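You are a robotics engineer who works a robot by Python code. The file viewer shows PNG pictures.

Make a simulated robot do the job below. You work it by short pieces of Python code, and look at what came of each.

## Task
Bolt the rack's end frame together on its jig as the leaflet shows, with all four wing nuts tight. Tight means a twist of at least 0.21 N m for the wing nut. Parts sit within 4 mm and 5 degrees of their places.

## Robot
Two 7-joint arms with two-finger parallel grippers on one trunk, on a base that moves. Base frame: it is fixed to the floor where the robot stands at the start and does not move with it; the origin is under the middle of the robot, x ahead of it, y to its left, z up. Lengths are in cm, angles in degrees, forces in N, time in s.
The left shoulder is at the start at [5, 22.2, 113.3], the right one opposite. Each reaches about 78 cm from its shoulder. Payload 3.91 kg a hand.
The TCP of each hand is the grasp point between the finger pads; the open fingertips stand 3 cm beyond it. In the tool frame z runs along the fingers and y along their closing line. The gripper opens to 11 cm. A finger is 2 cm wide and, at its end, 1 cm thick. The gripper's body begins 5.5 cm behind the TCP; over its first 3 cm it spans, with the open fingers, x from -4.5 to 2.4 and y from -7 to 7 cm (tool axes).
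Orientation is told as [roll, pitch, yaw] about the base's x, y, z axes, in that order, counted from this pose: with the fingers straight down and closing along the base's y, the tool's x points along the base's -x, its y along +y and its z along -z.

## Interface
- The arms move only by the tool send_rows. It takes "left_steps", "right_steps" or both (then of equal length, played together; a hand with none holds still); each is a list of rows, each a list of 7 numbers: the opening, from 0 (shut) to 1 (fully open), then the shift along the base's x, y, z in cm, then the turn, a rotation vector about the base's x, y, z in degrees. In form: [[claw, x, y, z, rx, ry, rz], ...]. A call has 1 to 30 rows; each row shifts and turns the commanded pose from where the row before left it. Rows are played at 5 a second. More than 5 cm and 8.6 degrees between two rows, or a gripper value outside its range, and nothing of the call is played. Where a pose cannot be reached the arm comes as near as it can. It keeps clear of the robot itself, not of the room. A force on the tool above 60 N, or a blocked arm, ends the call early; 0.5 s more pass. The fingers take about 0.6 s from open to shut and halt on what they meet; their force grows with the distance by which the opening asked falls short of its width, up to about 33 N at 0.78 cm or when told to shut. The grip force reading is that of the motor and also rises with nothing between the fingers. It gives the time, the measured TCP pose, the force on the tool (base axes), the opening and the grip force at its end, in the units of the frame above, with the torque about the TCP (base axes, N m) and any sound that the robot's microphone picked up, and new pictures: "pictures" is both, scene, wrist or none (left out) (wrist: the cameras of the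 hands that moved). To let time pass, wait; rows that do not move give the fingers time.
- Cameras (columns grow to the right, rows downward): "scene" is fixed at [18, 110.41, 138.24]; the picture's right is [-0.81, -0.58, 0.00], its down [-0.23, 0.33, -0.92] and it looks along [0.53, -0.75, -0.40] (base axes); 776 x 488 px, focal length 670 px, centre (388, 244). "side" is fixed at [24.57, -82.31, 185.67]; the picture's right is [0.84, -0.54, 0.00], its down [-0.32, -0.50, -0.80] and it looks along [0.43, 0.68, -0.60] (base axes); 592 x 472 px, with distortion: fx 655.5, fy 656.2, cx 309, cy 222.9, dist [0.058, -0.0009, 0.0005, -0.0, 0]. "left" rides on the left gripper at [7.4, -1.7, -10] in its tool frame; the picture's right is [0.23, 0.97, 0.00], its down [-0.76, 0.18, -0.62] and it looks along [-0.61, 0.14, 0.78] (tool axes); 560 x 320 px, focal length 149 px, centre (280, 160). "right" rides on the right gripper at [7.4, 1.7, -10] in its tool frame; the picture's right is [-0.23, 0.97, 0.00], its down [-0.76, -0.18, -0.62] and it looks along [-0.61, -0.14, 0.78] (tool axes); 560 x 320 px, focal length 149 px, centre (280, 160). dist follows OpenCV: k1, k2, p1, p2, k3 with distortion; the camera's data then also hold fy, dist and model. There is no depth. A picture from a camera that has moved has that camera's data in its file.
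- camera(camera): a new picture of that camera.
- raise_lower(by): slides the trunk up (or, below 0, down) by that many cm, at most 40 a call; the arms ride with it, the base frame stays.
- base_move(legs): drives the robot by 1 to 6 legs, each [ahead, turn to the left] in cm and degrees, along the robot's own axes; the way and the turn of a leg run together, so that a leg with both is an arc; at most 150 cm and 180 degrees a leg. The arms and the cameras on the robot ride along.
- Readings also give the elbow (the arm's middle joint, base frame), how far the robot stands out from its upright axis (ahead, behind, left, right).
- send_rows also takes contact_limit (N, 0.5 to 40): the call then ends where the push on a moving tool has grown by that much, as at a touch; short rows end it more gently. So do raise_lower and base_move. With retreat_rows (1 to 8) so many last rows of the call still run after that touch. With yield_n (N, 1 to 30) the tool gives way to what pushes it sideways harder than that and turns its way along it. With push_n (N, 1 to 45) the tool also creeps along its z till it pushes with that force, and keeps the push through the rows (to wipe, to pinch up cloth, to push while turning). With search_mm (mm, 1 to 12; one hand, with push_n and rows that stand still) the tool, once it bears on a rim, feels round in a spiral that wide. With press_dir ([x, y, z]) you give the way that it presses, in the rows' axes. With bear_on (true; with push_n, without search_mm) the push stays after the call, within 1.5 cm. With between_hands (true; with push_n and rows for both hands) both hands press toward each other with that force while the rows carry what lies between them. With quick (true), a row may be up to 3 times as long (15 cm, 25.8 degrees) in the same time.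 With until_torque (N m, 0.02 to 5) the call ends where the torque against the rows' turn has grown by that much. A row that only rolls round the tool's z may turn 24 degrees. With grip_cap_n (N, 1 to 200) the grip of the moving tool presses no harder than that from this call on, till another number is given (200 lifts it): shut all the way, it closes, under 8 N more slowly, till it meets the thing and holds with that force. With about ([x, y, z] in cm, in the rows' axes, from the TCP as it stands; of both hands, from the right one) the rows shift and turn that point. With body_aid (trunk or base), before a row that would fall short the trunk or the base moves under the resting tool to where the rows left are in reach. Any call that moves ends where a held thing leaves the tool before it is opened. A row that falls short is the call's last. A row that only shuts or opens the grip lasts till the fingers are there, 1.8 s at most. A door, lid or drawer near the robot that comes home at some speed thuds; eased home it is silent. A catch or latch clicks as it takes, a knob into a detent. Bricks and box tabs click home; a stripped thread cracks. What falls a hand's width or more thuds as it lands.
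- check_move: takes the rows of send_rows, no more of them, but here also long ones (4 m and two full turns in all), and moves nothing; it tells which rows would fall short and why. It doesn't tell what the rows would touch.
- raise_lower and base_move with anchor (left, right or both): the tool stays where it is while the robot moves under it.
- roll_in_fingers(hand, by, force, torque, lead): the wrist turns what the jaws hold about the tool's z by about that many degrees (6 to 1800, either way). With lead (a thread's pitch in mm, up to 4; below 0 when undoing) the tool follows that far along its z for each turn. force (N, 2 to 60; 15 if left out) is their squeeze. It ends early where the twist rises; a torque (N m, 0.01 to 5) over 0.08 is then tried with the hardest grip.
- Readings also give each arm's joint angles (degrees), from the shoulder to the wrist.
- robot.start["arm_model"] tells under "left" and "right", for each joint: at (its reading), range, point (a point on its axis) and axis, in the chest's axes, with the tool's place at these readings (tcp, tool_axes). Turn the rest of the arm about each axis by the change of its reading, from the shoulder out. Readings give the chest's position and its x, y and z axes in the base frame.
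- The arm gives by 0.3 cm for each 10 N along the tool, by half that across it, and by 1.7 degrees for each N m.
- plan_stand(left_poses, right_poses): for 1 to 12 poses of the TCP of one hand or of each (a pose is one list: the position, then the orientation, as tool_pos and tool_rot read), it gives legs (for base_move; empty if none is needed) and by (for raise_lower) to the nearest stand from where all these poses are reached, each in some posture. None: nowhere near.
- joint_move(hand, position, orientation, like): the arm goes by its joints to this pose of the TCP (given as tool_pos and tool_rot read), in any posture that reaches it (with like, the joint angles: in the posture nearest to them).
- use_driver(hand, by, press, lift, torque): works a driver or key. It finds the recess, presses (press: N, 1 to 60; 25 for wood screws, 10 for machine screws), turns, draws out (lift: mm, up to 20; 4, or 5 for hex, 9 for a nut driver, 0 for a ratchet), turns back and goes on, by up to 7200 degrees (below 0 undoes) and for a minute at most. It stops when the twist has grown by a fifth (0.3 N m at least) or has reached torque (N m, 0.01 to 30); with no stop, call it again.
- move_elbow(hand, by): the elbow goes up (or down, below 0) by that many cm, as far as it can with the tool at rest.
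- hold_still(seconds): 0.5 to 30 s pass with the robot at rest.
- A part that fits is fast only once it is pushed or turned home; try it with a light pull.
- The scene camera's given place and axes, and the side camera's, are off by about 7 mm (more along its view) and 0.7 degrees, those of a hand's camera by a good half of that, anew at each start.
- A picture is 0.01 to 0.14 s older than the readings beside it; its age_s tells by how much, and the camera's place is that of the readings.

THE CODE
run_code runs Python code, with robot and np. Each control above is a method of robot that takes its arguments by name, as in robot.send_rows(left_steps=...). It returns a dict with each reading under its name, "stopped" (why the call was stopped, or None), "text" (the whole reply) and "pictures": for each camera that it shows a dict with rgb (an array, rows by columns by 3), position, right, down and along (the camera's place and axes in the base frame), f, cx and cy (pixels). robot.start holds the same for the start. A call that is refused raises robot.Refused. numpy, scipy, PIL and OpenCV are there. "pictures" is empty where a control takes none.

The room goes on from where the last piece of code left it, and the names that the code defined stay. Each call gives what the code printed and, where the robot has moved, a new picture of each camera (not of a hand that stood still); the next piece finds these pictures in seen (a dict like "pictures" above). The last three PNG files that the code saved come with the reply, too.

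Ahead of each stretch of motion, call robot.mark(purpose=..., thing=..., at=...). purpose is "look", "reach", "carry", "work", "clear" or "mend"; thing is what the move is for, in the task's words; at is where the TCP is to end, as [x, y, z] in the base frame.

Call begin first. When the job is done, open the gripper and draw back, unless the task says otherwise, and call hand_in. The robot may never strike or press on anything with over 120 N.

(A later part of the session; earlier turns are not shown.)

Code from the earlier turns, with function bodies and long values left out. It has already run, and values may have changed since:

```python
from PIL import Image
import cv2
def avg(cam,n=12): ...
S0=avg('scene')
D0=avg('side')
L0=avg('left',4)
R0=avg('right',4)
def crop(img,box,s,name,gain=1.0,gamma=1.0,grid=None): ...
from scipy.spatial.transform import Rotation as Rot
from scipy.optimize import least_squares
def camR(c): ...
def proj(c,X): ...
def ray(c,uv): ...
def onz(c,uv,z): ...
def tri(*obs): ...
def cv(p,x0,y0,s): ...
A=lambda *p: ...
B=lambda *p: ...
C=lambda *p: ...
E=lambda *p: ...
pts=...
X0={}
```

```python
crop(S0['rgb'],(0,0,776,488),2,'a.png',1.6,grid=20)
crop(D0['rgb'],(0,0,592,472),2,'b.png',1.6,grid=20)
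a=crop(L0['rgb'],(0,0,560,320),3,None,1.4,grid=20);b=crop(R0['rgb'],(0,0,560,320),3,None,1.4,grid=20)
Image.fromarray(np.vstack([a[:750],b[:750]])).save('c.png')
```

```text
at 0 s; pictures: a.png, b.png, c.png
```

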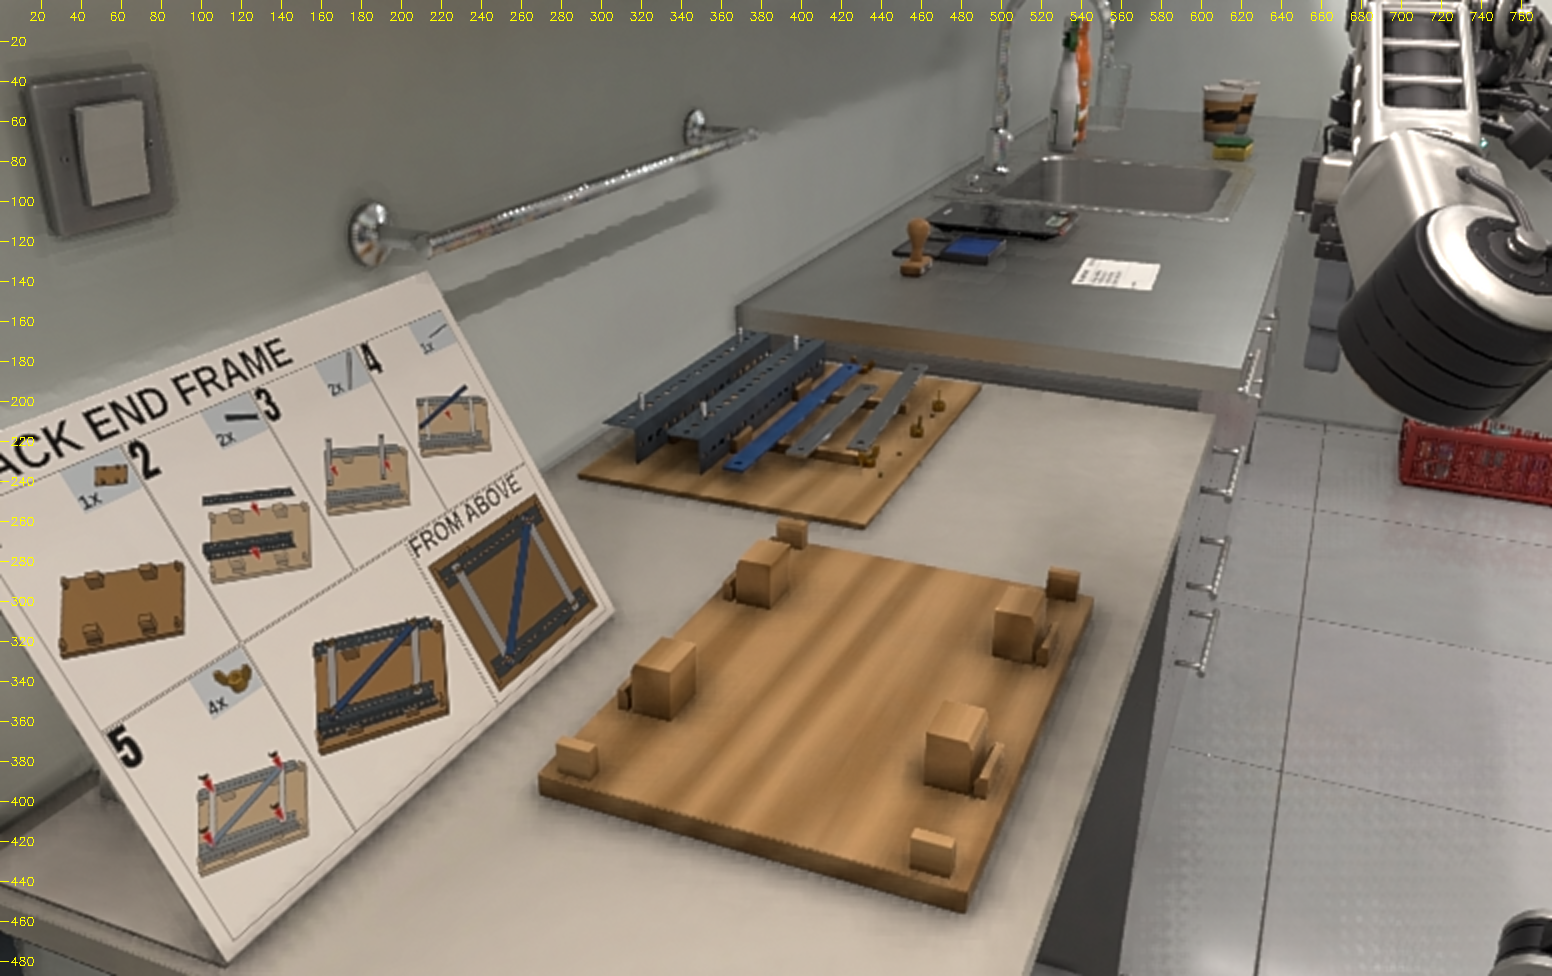

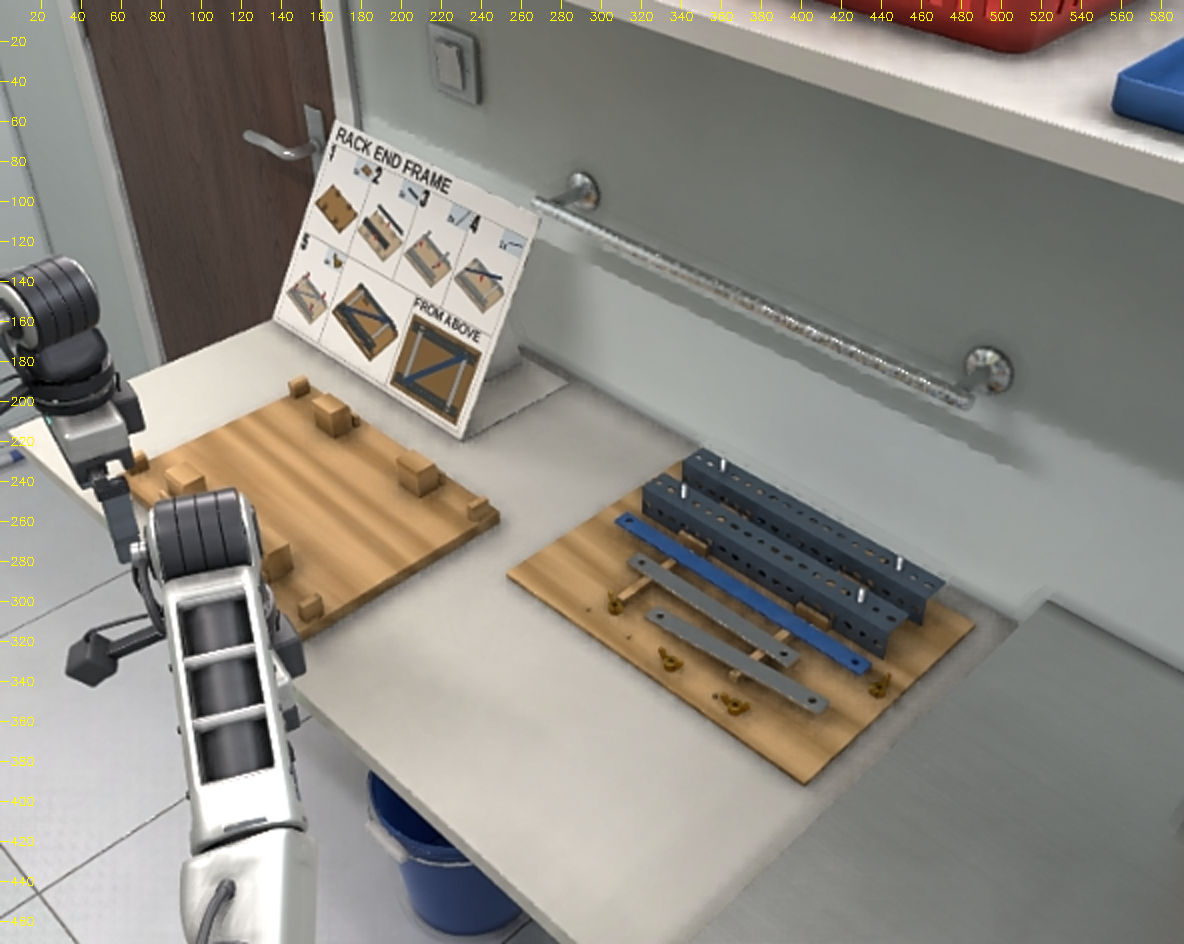

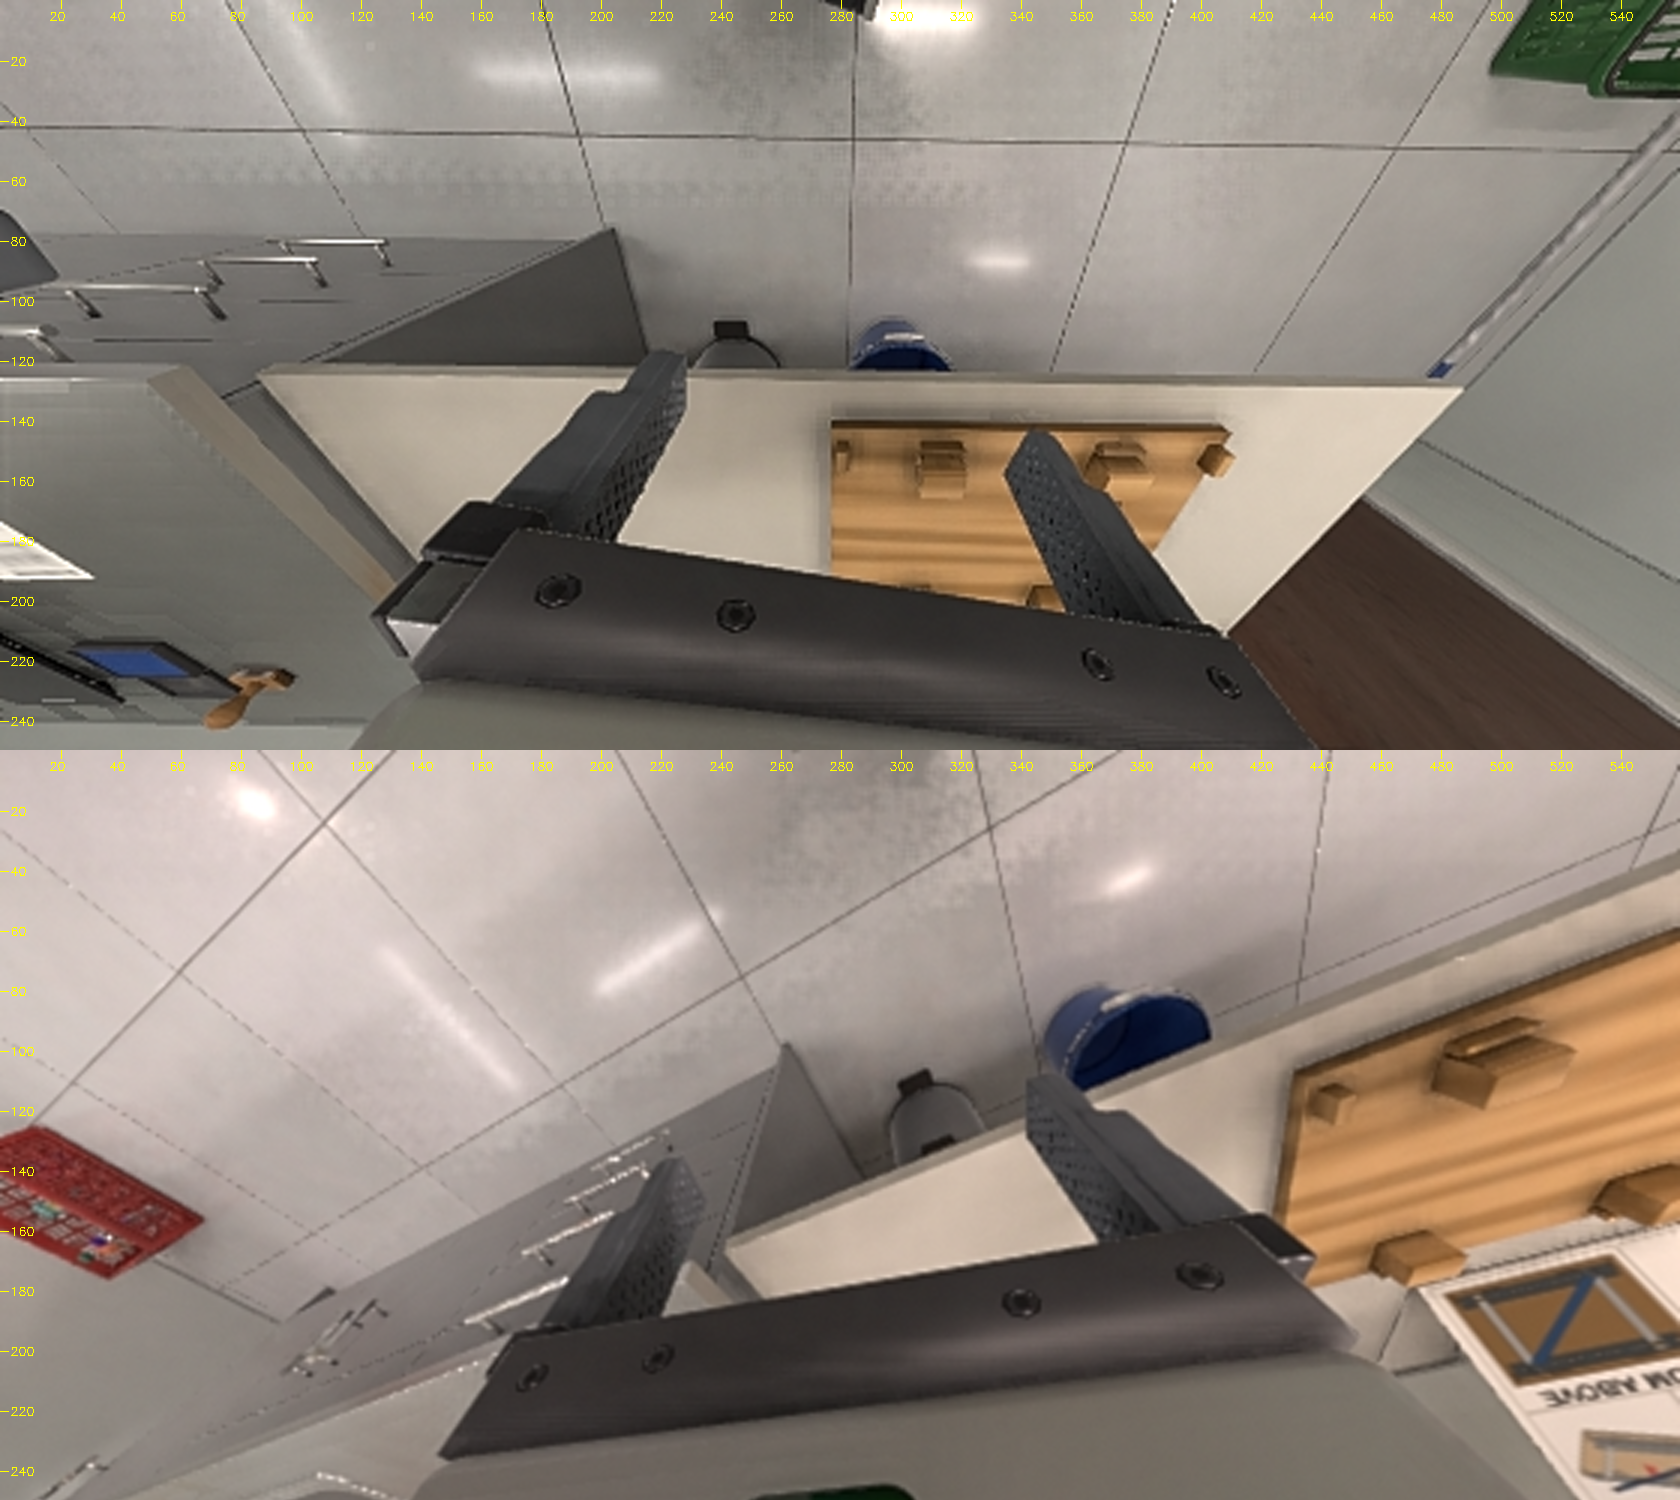

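```python
L0=avg('left',16); R0=avg('right',16)
crop(L0['rgb'],(270,115,420,210),10,'a.png',1.3,grid=10)
crop(R0['rgb'],(415,50,560,230),8,'b.png',1.3,grid=10)
crop(D0['rgb'],(0,150,270,330),6,'c.png',1.5,grid=10)
```

```text
at 0 s; pictures: a.png, b.png, c.png
```

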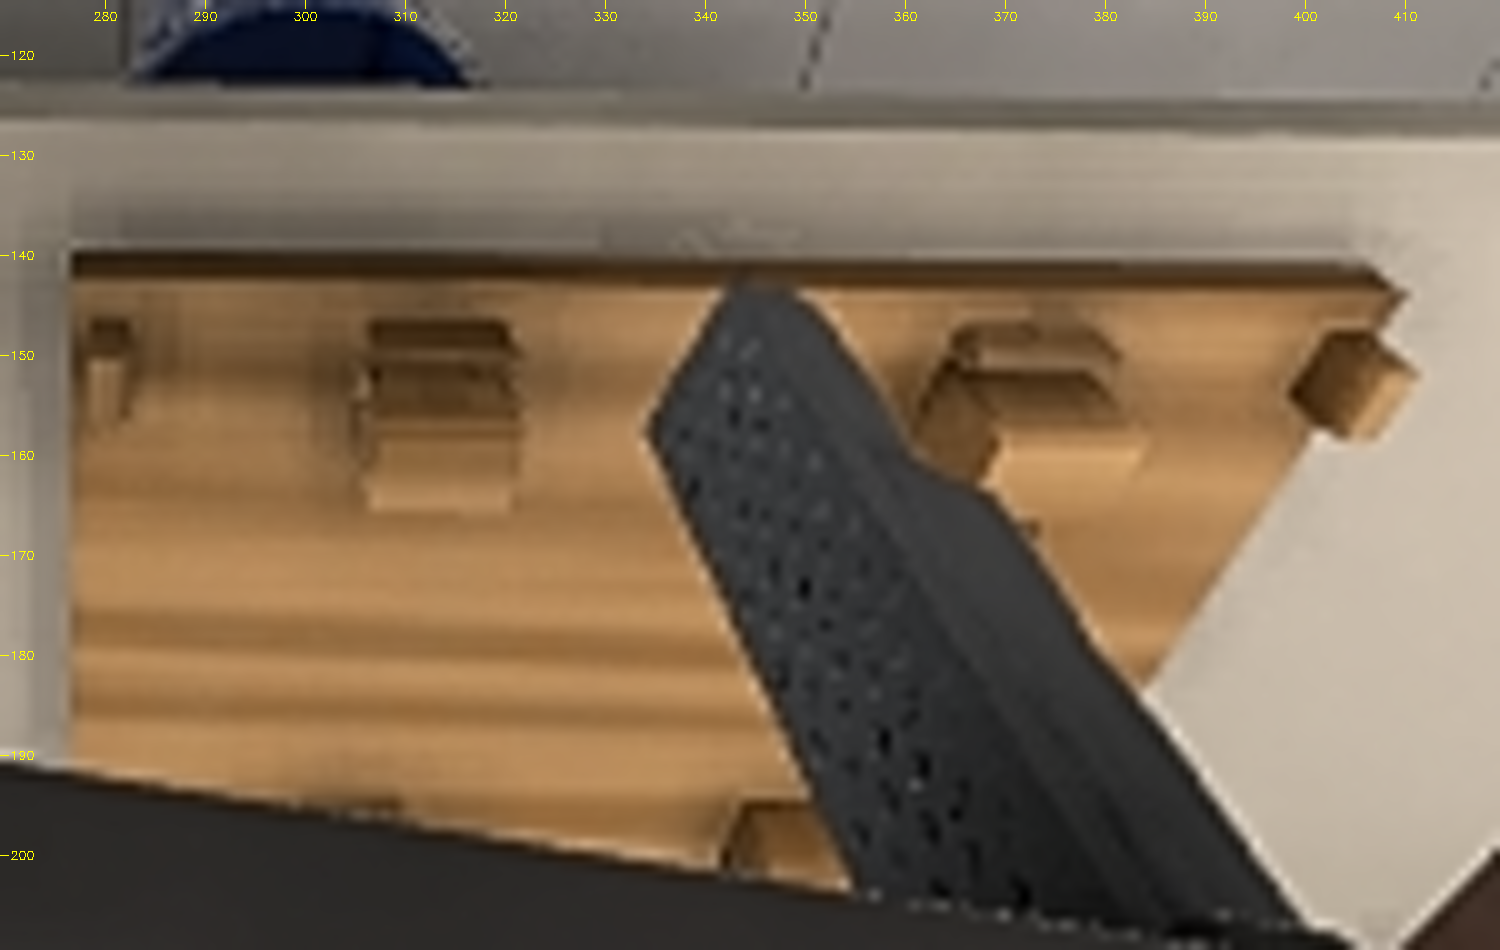

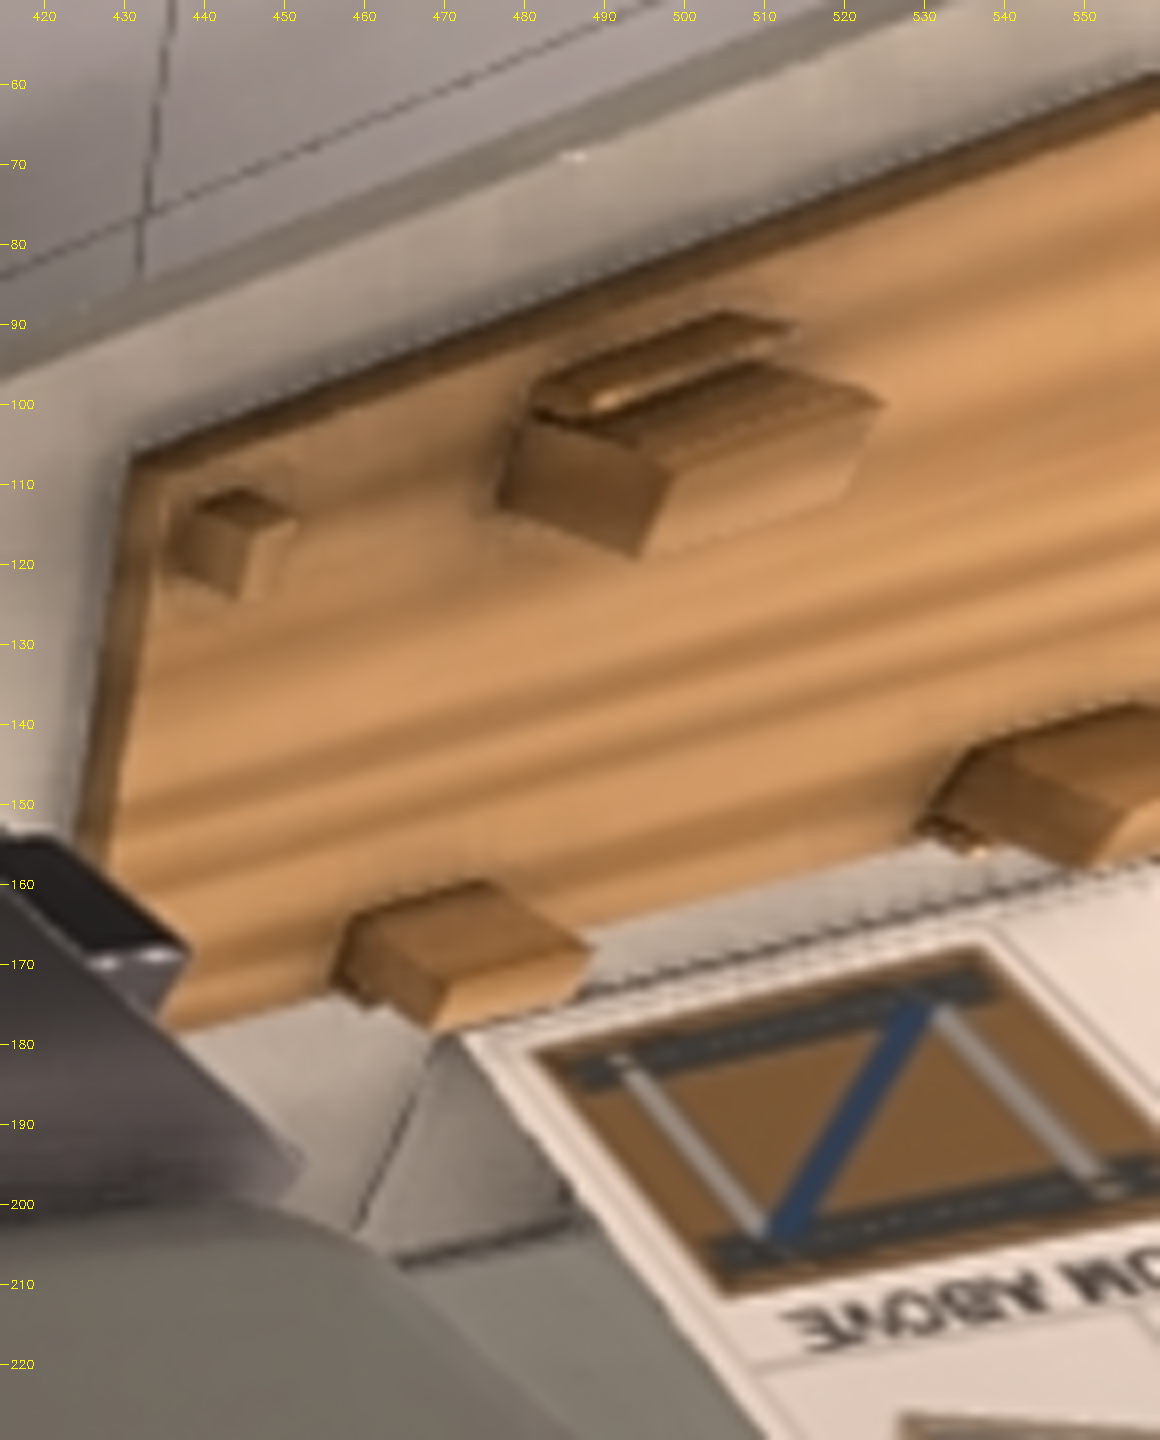

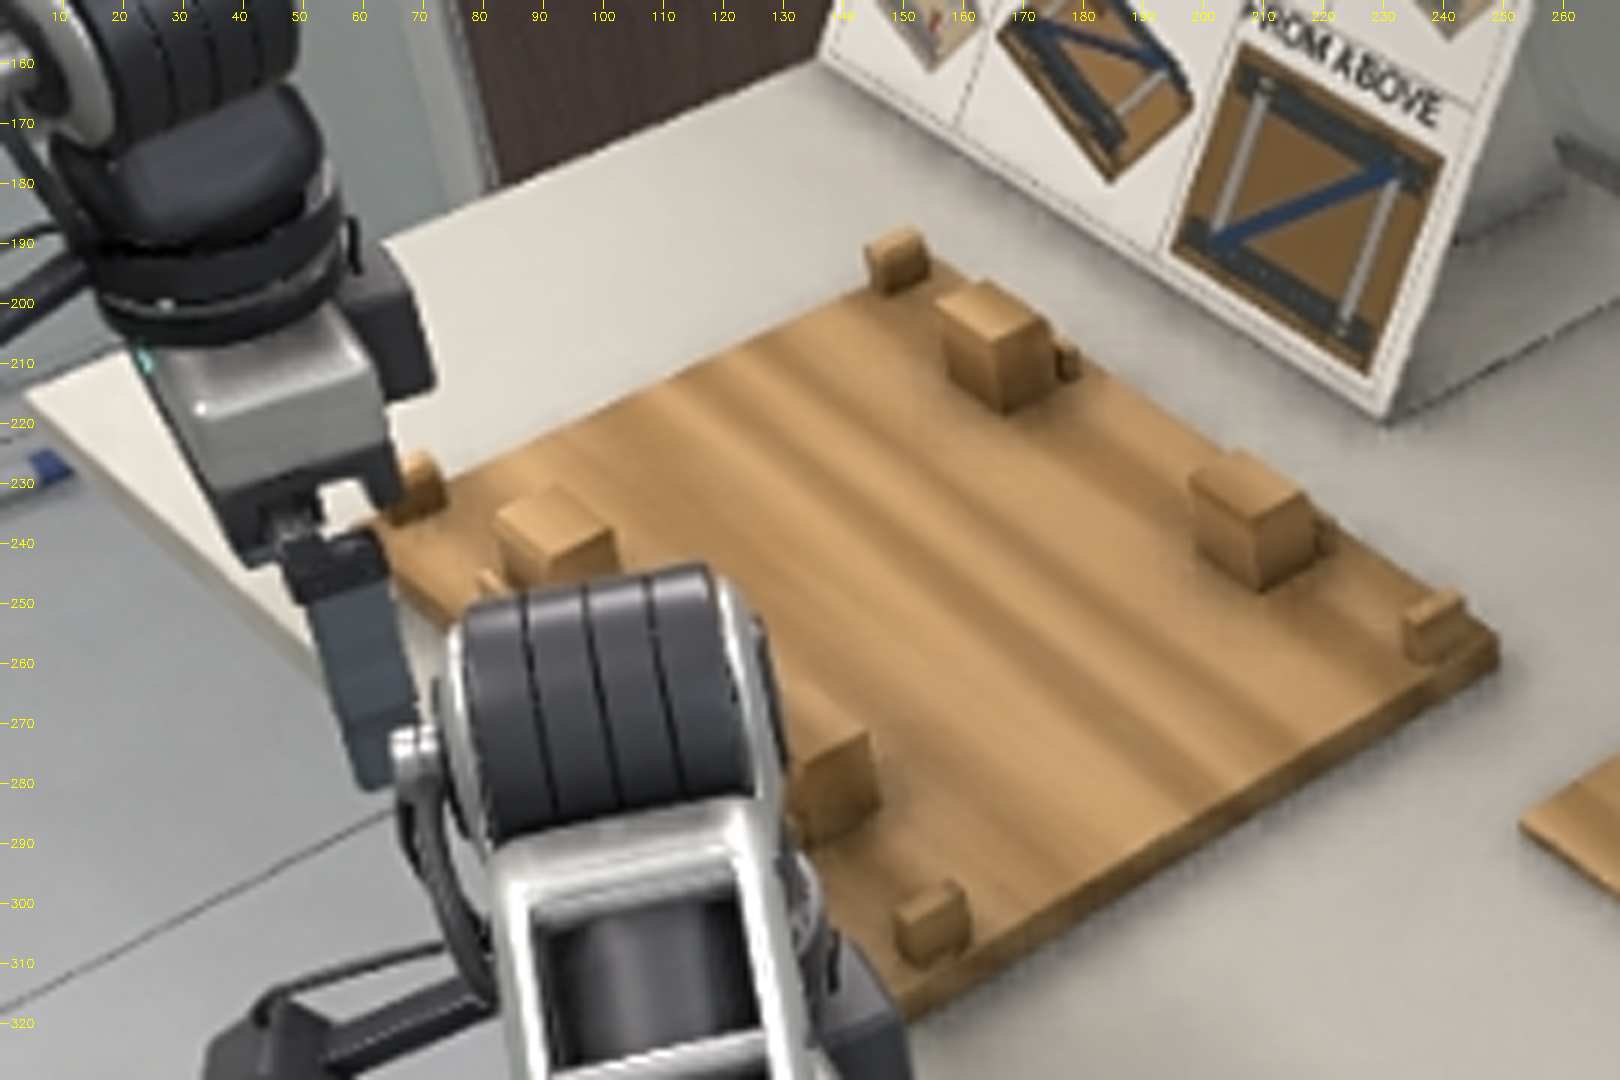

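```python
R0m=np.diag([-1.,1,-1])
def toolR(rpy): return Rot.from_euler('xyz',rpy,degrees=True).as_matrix()@R0m
st=robot.start
for h in ('left','right'):
    p=np.array(st[h+'_tool_pos']);R=toolR(st[h+'_tool_rot'])
    for s in (1,-1):
        X=np.array([p+R@np.array([x,s*y,3]) for x in (-1,1) for y in (5.5,6.5)])
        print(h,s,'scene',proj(S0,X).round(1).tolist(),'side',proj(D0,X).round(1).tolist(),'own',proj(L0 if h=='left' else R0,X).round(1).tolist())
crop(S0['rgb'],(630,60,730,200),8,'a.png',1.8,grid=10)
a=crop(L0['rgb'],(170,105,270,190),8,None,1.8,grid=10);b=crop(L0['rgb'],(320,130,420,215),8,None,1.8,grid=10)
c=crop(R0['rgb'],(170,120,270,205),8,None,1.8,grid=10);d=crop(R0['rgb'],(325,95,425,180),8,None,1.8,grid=10)
Image.fromarray(np.vstack([np.hstack([a,b]),np.hstack([c,d])])).save('b.png')
```

```text
left 1 scene [[659.1, 182.0], [656.9, 184.0], [675.2, 184.9], [673.1, 187.0]] side [[60.2, 238.9], [58.7, 236.1], [49.0, 242.6], [47.5, 239.7]] own [[327.8, 152.9], [336.2, 154.5], [336.1, 137.3], [345.1, 139.2]]
left -1 scene [[680.7, 161.9], [682.5, 160.3], [695.7, 164.4], [697.4, 162.7]] side [[78.5, 272.1], [80.3, 275.4], [66.8, 276.4], [68.5, 279.6]] own [[224.8, 132.4], [214.4, 130.4], [224.9, 113.2], [213.5, 110.8]]
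right 1 scene [[702.8, 142.6], [701.4, 143.9], [715.7, 144.4], [714.4, 145.7]] side [[129.8, 353.5], [127.5, 349.4], [117.0, 358.9], [114.8, 354.7]] own [[337.4, 137.0], [348.0, 135.0], [337.6, 118.1], [349.1, 115.7]]
right -1 scene [[717.0, 129.4], [718.2, 128.3], [729.1, 131.0], [730.2, 129.8]] side [[157.0, 402.9], [159.7, 407.8], [143.5, 409.3], [146.1, 414.3]] own [[233.6, 157.1], [225.1, 158.7], [225.3, 141.8], [216.2, 143.7]]
at 0 s; pictures: a.png, b.png
```

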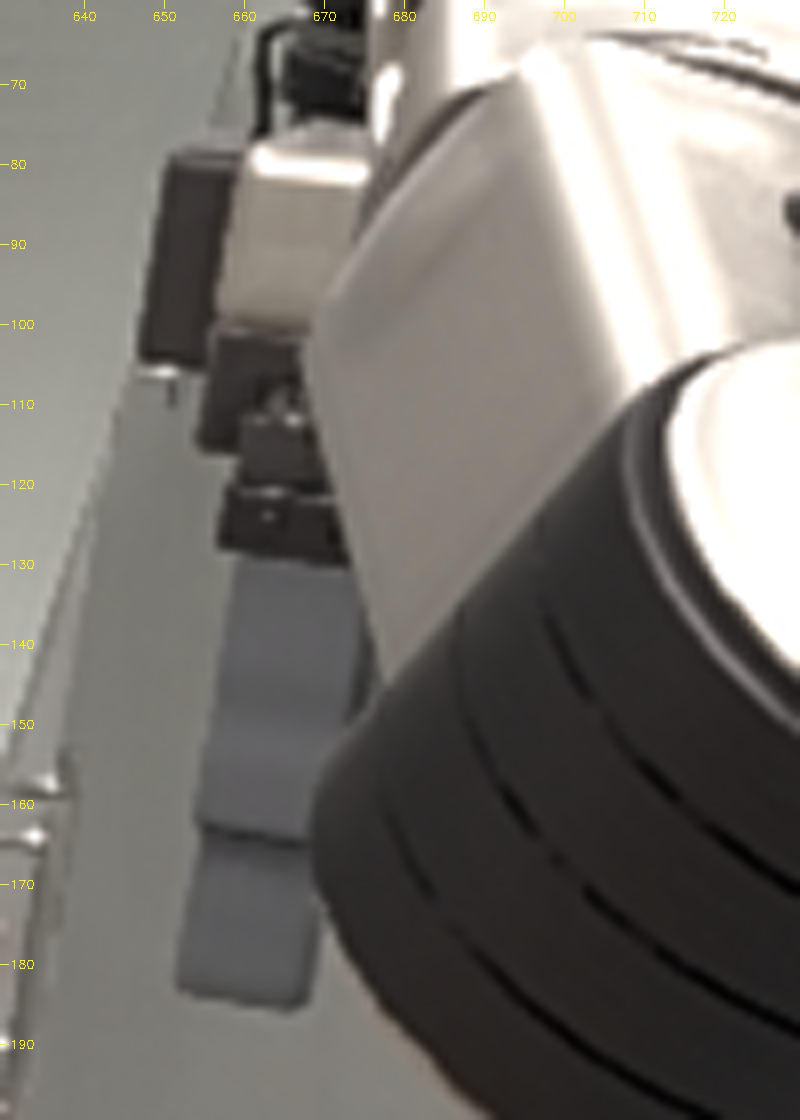

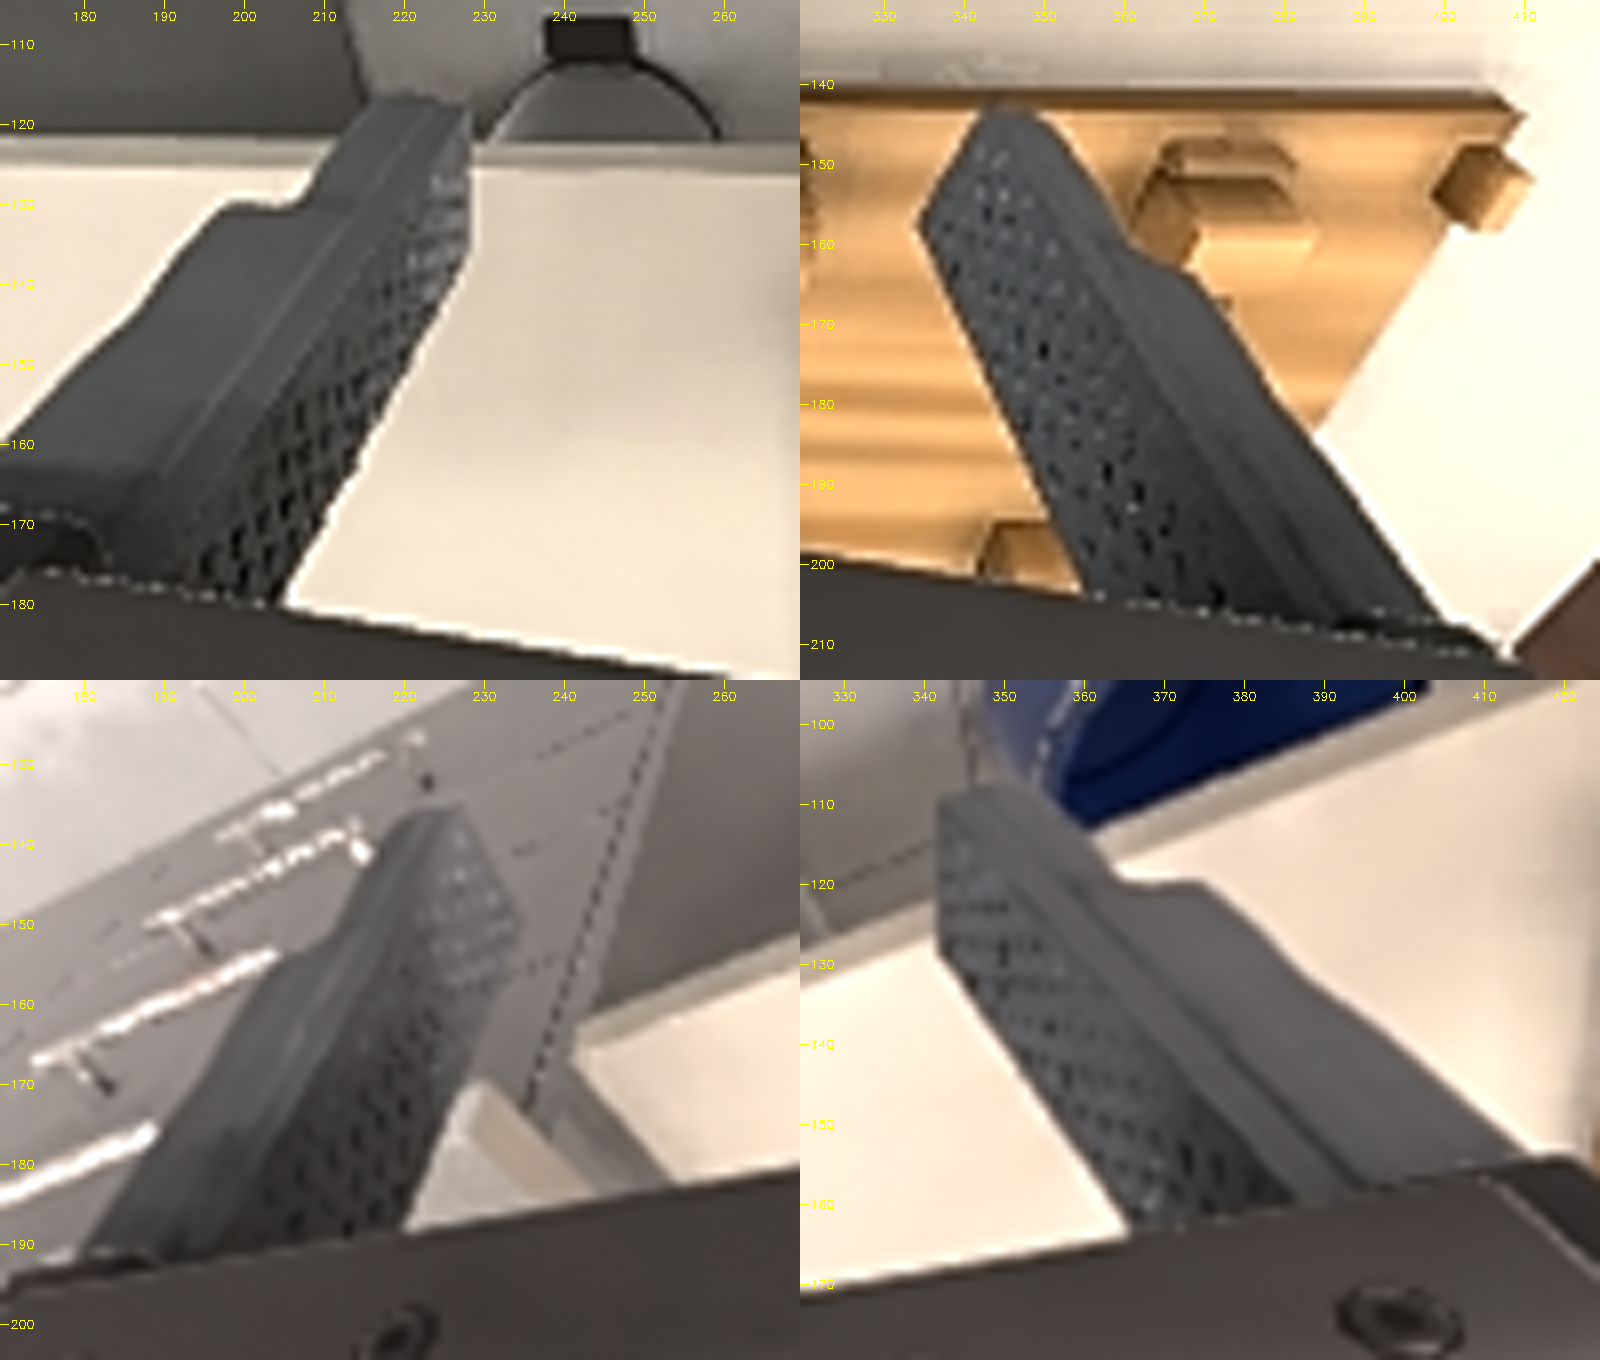

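```python
NOM={'left':(np.array([7.4,-1.7,-10.]),None),'right':(np.array([7.4,1.7,-10.]),None)}
def mkview(name,pic,rd=None):
    v={k:pic[k] for k in pic}; v['name']=name
    if name in('left','right'):
        v['tp']=np.array(rd[name+'_tool_pos'],float); v['tR']=toolR(rd[name+'_tool_rot'])
    return v
V={'S0':mkview('scene',S0),'D0':mkview('side',D0),'L0':mkview('left',L0,st),'R0':mkview('right',R0,st)}
for k in ('L0','R0'):
    v=V[k]; print(v['tR'].T@(v['position']-v['tp']), (camR(v)@v['tR']).round(4))
PAR={}; PRI={}
def addpar(k,val,sig=None):
    PAR[k]=np.atleast_1d(np.array(val,float)); 
    if sig is not None: PRI[k]=(PAR[k].copy(),np.broadcast_to(np.array(sig,float),PAR[k].shape).copy())
addpar('scene',np.zeros(6),[.5,.5,.8,.5,.5,.5]);addpar('side',np.zeros(6),[.5,.5,.8,.5,.5,.5])
addpar('left',np.zeros(6),[.35,.35,.5,.35,.35,.35]);addpar('right',np.zeros(6),[.35,.35,.5,.35,.35,.35])
def corr(v,P=None):
    P=PAR if P is None else P
    d=P[v['name']]; R=camR(v); c={k:v[k] for k in ('f','cx','cy','fy','dist') if k in v}
    c['cx']=c['cx']-0.5; c['cy']=c['cy']-0.5
    c['position']=v['position']+R.T@d[:3]; R2=Rot.from_rotvec(np.radians(d[3:])).as_matrix()@R
    if 'shift' in v: c['position']=c['position']+P[v['shift']]
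    c['right'],c['down'],c['along']=R2; c['rgb']=v['rgb']; return c
addpar('jig',[60.2,41.2,87.6,13.4])
JD=dict(a=14.2,b=19,t=1.5,ui=8.8,uo=11.6,v1=6.4,v2=10.5,hb=4,l1=11.9,l2=12.6,hl=1.5,su1=10.5,su2=13,sv1=17.5,sv2=18.5,hs=2.4)
for k,x in JD.items(): addpar('J'+k,x,3)
def jigW(l,P=None):
    P=PAR if P is None else P
    x,y,z,a=P['jig']; a=np.radians(a); l=np.asarray(l,float)
    return np.stack([x+l[...,0]*np.cos(a)-l[...,1]*np.sin(a), y+l[...,0]*np.sin(a)+l[...,1]*np.cos(a), z+l[...,2]],-1)
def J(s):
    toks=s.split()
    def f(P):
        l=[]
        for t in toks:
            if t=='0': l.append(0.)
            else: l.append((-1 if t[0]=='-' else 1)*P['J'+t.lstrip('-')][0])
        return jigW(l,P)
    return f
def F(k): return lambda P:P['p_'+k]
def T(view,l): return lambda P:V[view]['tp']+V[view]['tR']@np.array(l,float)
OBS=[]
def ob(view,fn,uv,sig=0.5,tag=''): OBS.append((view,fn,np.array(uv,float),sig,tag))
def jo(view,cvf,d,sig=0.5):
    for s,p in d.items(): ob(view,J(s),cvf(*p),sig,s)
jo('S0',C,{'a b 0':(46,685),'-a b 0':(1119,982),'-a -b 0':(1434,243),'a b -t':(48,736),'-a b -t':(1113,1033),
'ui v2 hb':(376,430),'ui v1 hb':(439,358),'ui v2 0':(377,551),'ui v1 0':(439,478),'uo v2 0':(281,531),
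'ui -v1 hb':(625,166),'ui -v2 hb':(675,110),'ui -v1 0':(625,273),'uo -v1 0':(541,256),
'-ui v2 hb':(1015,580),'-ui v1 hb':(1065,502),'-ui v2 0':(1010,710),'-uo v2 0':(1124,738),
'-ui -v1 hb':(1188,275),'-ui -v2 hb':(1226,216),'-ui -v1 0':(1181,388),'-uo -v1 0':(1280,407),
'-l2 v2 0':(1164,748),'-l1 v2 0':(1135,742),'-l2 v2 hl':(1168,700),'-l2 v1 hl':(1211,612),'-l2 -v1 0':(1316,417),'-l2 -v1 hl':(1321,373),
'l2 v2 0':(246,520),'l2 v2 hl':(245,476),'l1 v2 0':(269,525),
'-su1 sv2 0':(975,921),'-su2 sv2 0':(1073,945),'-su1 sv2 hs':(976,843),'-su2 sv2 hs':(1078,868),'-su1 sv1 hs':(989,819),'-su2 sv1 hs':(1089,842),
'-su1 -sv1 0':(1317,242),'-su2 -sv1 0':(1391,253),'-su2 -sv2 hs':(1399,178),
'su2 sv2 0':(93,680),'su1 sv2 0':(176,700),'su2 sv2 hs':(90,609),'su1 sv2 hs':(174,629),'su1 sv1 hs':(193,609)})
E2=lambda *p:cv(p,0,150,6)
jo('D0',E2,{'a -b 0':(1499,637),'a -b -t':(1499,667),'ui v2 hb':(934,301),'ui v1 hb':(998,340),'ui v1 0':(1004,415),
'ui -v1 hb':(1188,476),'ui -v2 hb':(1254,520),'ui -v2 0':(1260,591),'uo -v2 0':(1315,560),'-ui v2 hb':(555,485),'-ui v1 hb':(612,528),'-ui -v2 hb':(867,729),'-ui -v2 0':(879,805)})
jo('L0',lambda *p:cv(p,270,115,10),{'-a -b -t':(71,253),'-a -b 0':(71,280),'-a b -t':(1372,264),'-a b 0':(1408,292),'-ui -v2 hb':(369,510),'-ui -v1 hb':(511,513),'-l2 -v2 0':(369,320),'-l2 -v1 0':(506,321)})
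jo('R0',lambda *p:cv(p,415,50,8),{'-a -b -t':(130,456),'-ui -v2 hb':(638,561),'-ui -v2 0':(496,503),'-l2 -v2 0':(534,382),'-l2 -v1 0':(724,311),'-l2 -v1 hl':(798,327),
'ui -v2 0':(345,918),'ui -v1 0':(484,881),'ui -v1 hb':(594,946),'ui -v2 hb':(445,988),'ui v1 0':(968,746),'ui v1 hb':(1126,808)},0.6)
for k,(a,b) in pts.items():
    if k[0]=='b' and k[1] in 'FN': continue
    addpar('p_'+k,X0[k]); ob('S0',F(k),a,0.5,k); ob('D0',F(k),b,0.5,k)
addpar('fing',[1,5.5,3],[.1,.08,.15])
def TF(view,sx,sy,dy=0): return lambda P:V[view]['tp']+V[view]['tR']@(P['fing']*np.array([sx,sy,1])+np.array([0,sy*dy,0]))
for view,d in {'L0':{(-1,-1):(228.5,135),(1,-1):(228,117.5),(-1,1):(334,158),(1,1):(342.5,142.5)},'R0':{(-1,-1):(235,150.5),(1,-1):(226,135.5),(-1,1):(341.5,128.5),(1,1):(341.5,109.3)}}.items():
    for (sx,sy),uv in d.items(): ob(view,TF(view,sx,sy),uv,0.7,'fing')
ob('S0',TF('L0',-1,1,0.9),(651.3,183.6),1.0,'fingS');ob('S0',TF('L0',1,1,0.9),(667.8,186),1.0,'fingS')
ob('D0',TF('L0',1,-1,0.9),E2(360,793),1.5,'fingD')
# floor and table corners
addpar('p_tNL',[33,75,86]); ob('D0',F('tNL'),E2(24,396),.7,'tNL'); ob('L0',F('tNL'),cv((1463,387),0,0,3),.7,'tNL')
addpar('p_tNR',[60,-30,86]); ob('S0',F('tNR'),cv((1214,413),0,0,2),1,'tNR'); ob('L0',F('tNR'),cv((262,375),0,0,3),1,'tNR'); ob('R0',F('tNR'),cv((727,1250-750),0,0,3),1,'tNR')
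EXTRA=[]
def solve(keys=None,verbose=True,thr=1.3):
    keys=list(PAR) if keys is None else keys
    idx=np.cumsum([0]+[len(PAR[k]) for k in keys])
    def un(x):
        P=dict(PAR); P.update({k:x[idx[i]:idx[i+1]] for i,k in enumerate(keys)}); return P
    byv={}
    for o in OBS: byv.setdefault(o[0],[]).append(o)
    def res(x,raw=False):
        P=un(x); r=[]; out=[]
        for vn,os_ in byv.items():
            c=corr(V[vn],P); e=proj(c,np.array([o[1](P) for o in os_]))-np.array([o[2] for o in os_])
            r.append((e/np.array([o[3] for o in os_])[:,None]).ravel()); out+=list(zip(os_,e))
        if raw: return out
        for k,(m,s) in PRI.items(): r.append((P[k]-m)/s)
        for f in EXTRA: r.append(np.atleast_1d(f(P)))
        return np.concatenate(r)
    s=least_squares(res,np.concatenate([PAR[k] for k in keys]),loss='soft_l1',f_scale=2,max_nfev=40)
    PAR.update({k:v.copy() for k,v in un(s.x).items()})
    sd=np.sqrt(np.diag(np.linalg.pinv(s.jac.T@s.jac))); SD={k:sd[idx[i]:idx[i+1]] for i,k in enumerate(keys)}
    if verbose:
        o=res(s.x,True); print('rms',np.sqrt(np.mean([e@e/2 for _,e in o])))
        for a,e in o:
            if np.linalg.norm(e)>thr: print(' big',a[0],a[4],e)
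    return SD
# level things
for a,b in [('studFL','studFR'),('studNL','studNR'),('studFL','studNL'),('m1','m3'),('trayNL','trayNR'),('blueL','blueR'),('g1L','g1R'),('tNL','tNR')]:
    EXTRA.append(lambda P,a=a,b=b:(P['p_'+a][2]-P['p_'+b][2])/0.05)
EXTRA.append(lambda P:(P['p_tNL'][2]-(P['jig'][2]-P['Jt'][0]))/0.05)
SD=solve()
for k in PAR: print(k,PAR[k],SD[k])
```

```text
[  7.11  -1.76 -10.25] [[ 0.23  0.97  0.  ]
 [-0.76  0.18 -0.62]
 [-0.61  0.14  0.78]]
[ 7.49  1.68 -9.85] [[-0.23  0.97  0.  ]
 [-0.76 -0.18 -0.63]
 [-0.61 -0.14  0.78]]
rms 0.29741851407606246
 big S0 -a b 0 [-0.51 -1.25]
scene [ 0.28  0.5  -0.36 -0.18 -0.15  0.37] [0.31 0.2  0.45 0.08 0.17 0.09]
side [-0.02  0.16  0.49 -0.36 -0.52  0.03] [0.37 0.36 0.53 0.14 0.15 0.14]
left [-0.53 -0.48  0.23  0.09  0.02  0.2 ] [0.06 0.11 0.17 0.19 0.17 0.16]
right [-0.23  0.6   0.16  0.35  0.18 -0.25] [0.05 0.11 0.17 0.21 0.14 0.13]
jig [60.7  40.6  87.81 12.65] [0.14 0.17 0.19 0.16]
Ja [13.88] [0.07]
Jb [18.92] [0.09]
Jt [1.65] [0.06]
Jui [8.82] [0.04]
Juo [11.7] [0.07]
Jv1 [6.48] [0.04]
Jv2 [10.45] [0.05]
Jhb [3.8] [0.04]
Jl1 [12.04] [0.08]
Jl2 [12.75] [0.07]
Jhl [1.48] [0.04]
Jsu1 [10.37] [0.06]
Jsu2 [12.7] [0.07]
Jsv1 [17.37] [0.1]
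Jsv2 [18.35] [0.09]
Jhs [2.14] [0.04]
p_studFL [102.53  14.18  92.59] [0.32 0.24 0.21]
p_studFR [108.08  -9.86  92.58] [0.36 0.26 0.21]
p_studNL [95.8  12.67 92.59] [0.29 0.22 0.2 ]
p_studNR [101.27 -11.39  92.58] [0.33 0.24 0.21]
p_blueL [89.83 14.94 88.33] [0.27 0.21 0.22]
p_blueR [ 96.91 -16.11  88.32] [0.32 0.24 0.22]
p_g1L [87.08  8.22 88.25] [0.26 0.2  0.21]
p_g1R [ 91.57 -11.23  88.25] [0.29 0.22 0.22]
p_g2L [84.61  0.94 87.24] [0.25 0.2  0.22]
p_g2R [ 89.35 -18.26  89.08] [0.29 0.23 0.23]
p_trayNL [74.36 16.4  86.53] [0.21 0.18 0.22]
p_trayNR [ 83.78 -24.19  86.55] [0.28 0.24 0.22]
p_m1 [78.88  6.33 86.84] [0.23 0.19 0.22]
p_m2 [80.26  0.45 86.84] [0.24 0.19 0.22]
p_m3 [ 83.   -11.19  86.84] [0.26 0.21 0.22]
p_n1 [81.27  4.79 87.52] [0.24 0.19 0.22]
p_n2 [81.58 -5.38 87.46] [0.25 0.2  0.23]
p_n3 [ 83.59 -13.58  87.55] [0.27 0.21 0.23]
p_n4 [ 97.04 -19.49  87.51] [0.33 0.25 0.24]
p_uN_L_corner [93.01 16.99 90.67] [0.28 0.22 0.21]
p_uN_L_edge [96.39 17.73 90.75] [0.29 0.22 0.22]
p_uN_L_bot [92.93 16.83 86.91] [0.28 0.22 0.22]
p_uN_R_corner [100.65 -16.5   90.85] [0.34 0.25 0.24]
p_uF_L_corner [99.79 18.49 90.71] [0.31 0.23 0.22]
p_uF_L_edge [103.32  19.28  90.76] [0.33 0.24 0.22]
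p_uF_R_corner [107.45 -14.88  90.84] [0.37 0.26 0.24]
fing [0.96 5.56 2.92] [0.03 0.05 0.14]
p_tNL [34.56 74.42 86.15] [0.2  0.41 0.21]
p_tNR [ 58.81 -32.26  86.15] [0.28 0.34 0.21]
at 0 s; pictures: none, as the robot has not moved
```

```python
TH=12.8
Rt=Rot.from_euler('z',TH,degrees=True).as_matrix()
def uv(X): return np.asarray(X)@Rt
def W(U): return np.asarray(U,float)@Rt.T
cS,cD,cL,cR=[corr(V[k]) for k in ('S0','D0','L0','R0')]
h=lambda *p:cv(p,0,0,2)
for k,(a,b) in {'railL':((420,245),(537,202)),'railR':((758,133),(968,402)),'roseL':((368,234),(583,190)),'roseR':((695,127),(989,370)),'leafBR':((614,613),(463,440)),'leafTR':((428,271),(543,212)),'leafBL':((228,963),(275,320)),'ctr':((737,307),(1050,598))}.items():
    X,r=tri((cS,h(*a)),(cD,h(*b))); print(k,uv(X),r)
X,r=tri((cL,cv((731,326),0,0,3)),(cR,cv((915,1080-750),0,0,3))); print('pedal',uv(X),r)
print('bucket',uv(onz(cL,cv((895,318),0,0,3),0)),uv(onz(cD,h(465,935),0)), 'cab',uv(onz(cL,cv((612,229),0,0,3),0)))
for z in (135,140,145,150): print('shelf',z,uv(onz(cD,h(640,0),z)),uv(onz(cD,h(1184,163),z)))
for k in PAR:
    if k.startswith('p_'): print(k,uv(PAR[k]))
print('jig',uv(PAR['jig'][:3]))
for pitch in (0,-20,-30,-45):
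  for hand in ('left','right'):
    for yaw in (0,):
        R=Rot.from_euler('z',TH,degrees=True)*Rot.from_euler('y',pitch,degrees=True)*Rot.from_euler('z',yaw,degrees=True)
        pose=list(W([102.9,-21.2,92]))+list(R.as_euler('xyz',degrees=True))
        r=robot.plan_stand(**{hand+'_poses':[pose]}); print(pitch,hand,r['text'] if r else r)
```

```text
railL [103.94  23.07 114.38] [array([0.4, 0.6]), array([ 0.1, -0.4])]
railR [103.02 -37.76 114.46] [array([-0.6, -0.9]), array([-0.4,  1.1])]
roseL [110.08  21.38 114.36] [array([0., 0.]), array([ 0., -0.])]
roseR [109.8  -36.01 114.58] [array([0.4, 0.7]), array([ 0.3, -0.8])]
leafBR [89.27 22.52 86.31] [array([-0.4, -0.4]), array([-0.2,  0.3])]
leafTR [104.16  22.49 112.67] [array([-1.4, -2.1]), array([-0.4,  1.5])]
leafBL [89.32 64.3  86.33] [array([-0.4, -0.5]), array([-0.1,  0.2])]
ctr [110.13 -47.48  90.91] [array([-0.6, -0.8]), array([-0.5,  1.1])]
pedal [ 74.43 -21.08   5.24] [array([-0. ,  0.2]), array([-0. , -0.2])]
bucket [73.53 23.03  0.  ] [77.06 15.8   0.  ] cab [ 52.54 -48.     0.  ]
shelf 135 [120.35  21.9  135.  ] [121.54 -44.51 135.  ]
shelf 140 [108.97  11.21 140.  ] [110.04 -48.59 140.  ]
shelf 145 [ 97.58   0.53 145.  ] [ 98.53 -52.66 145.  ]
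shelf 150 [ 86.19 -10.16 150.  ] [ 87.03 -56.74 150.  ]
p_studFL [103.12  -8.89  92.59]
p_studFR [103.21 -33.56  92.58]
p_studNL [96.23 -8.87 92.59]
p_studNR [ 96.23 -33.54  92.58]
p_blueL [90.91 -5.33 88.33]
p_blueR [ 90.93 -37.18  88.32]
p_g1L [ 86.73 -11.27  88.25]
p_g1R [ 86.8  -31.24  88.25]
p_g2L [ 82.72 -17.83  87.24]
p_g2R [ 83.09 -37.6   89.08]
p_trayNL [76.15 -0.48 86.53]
p_trayNR [ 76.34 -42.15  86.55]
p_m1 [ 78.32 -11.31  86.84]
p_m2 [ 78.37 -17.34  86.84]
p_m3 [ 78.46 -29.3   86.84]
p_n1 [ 80.31 -13.34  87.52]
p_n2 [ 78.36 -23.32  87.46]
p_n3 [ 78.51 -31.76  87.55]
p_n4 [ 90.31 -40.5   87.51]
p_uN_L_corner [94.46 -4.04 90.67]
p_uN_L_edge [97.92 -4.07 90.75]
p_uN_L_bot [94.35 -4.17 86.91]
p_uN_R_corner [ 94.49 -38.39  90.85]
p_uF_L_corner [101.41  -4.08  90.71]
p_uF_L_edge [105.03  -4.09  90.76]
p_uF_R_corner [101.48 -38.32  90.84]
p_tNL [50.19 64.92 86.15]
p_tNR [ 50.2  -44.49  86.15]
jig [68.19 26.14 87.81]
0 left legs: [[0.0, -11.3], [38.24, 0.0], [0.0, -48.7]]
by: -20.0
0 right legs: [[0.0, 11.3], [38.24, 0.0], [0.0, 48.7]]
by: -20.0
-20 left legs: [[0.0, -14.0], [30.92, 0.0], [0.0, -46.0]]
by: 0.0
-20 right legs: [[30.0, 0.0], [0.0, 60.0]]
by: 0.0
-30 left legs: [[0.0, -11.3], [38.24, 0.0], [0.0, -18.7]]
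by: -20.0
-30 right legs: [[0.0, 11.3], [38.24, 0.0], [0.0, 18.7]]
by: -20.0
-45 left legs: [[0.0, -26.6], [33.54, 0.0], [0.0, -3.4]]
by: 0.0
-45 right legs: [[0.0, 26.6], [33.54, 0.0], [0.0, 3.4]]
by: 0.0
at 0 s; pictures: scene, side
```

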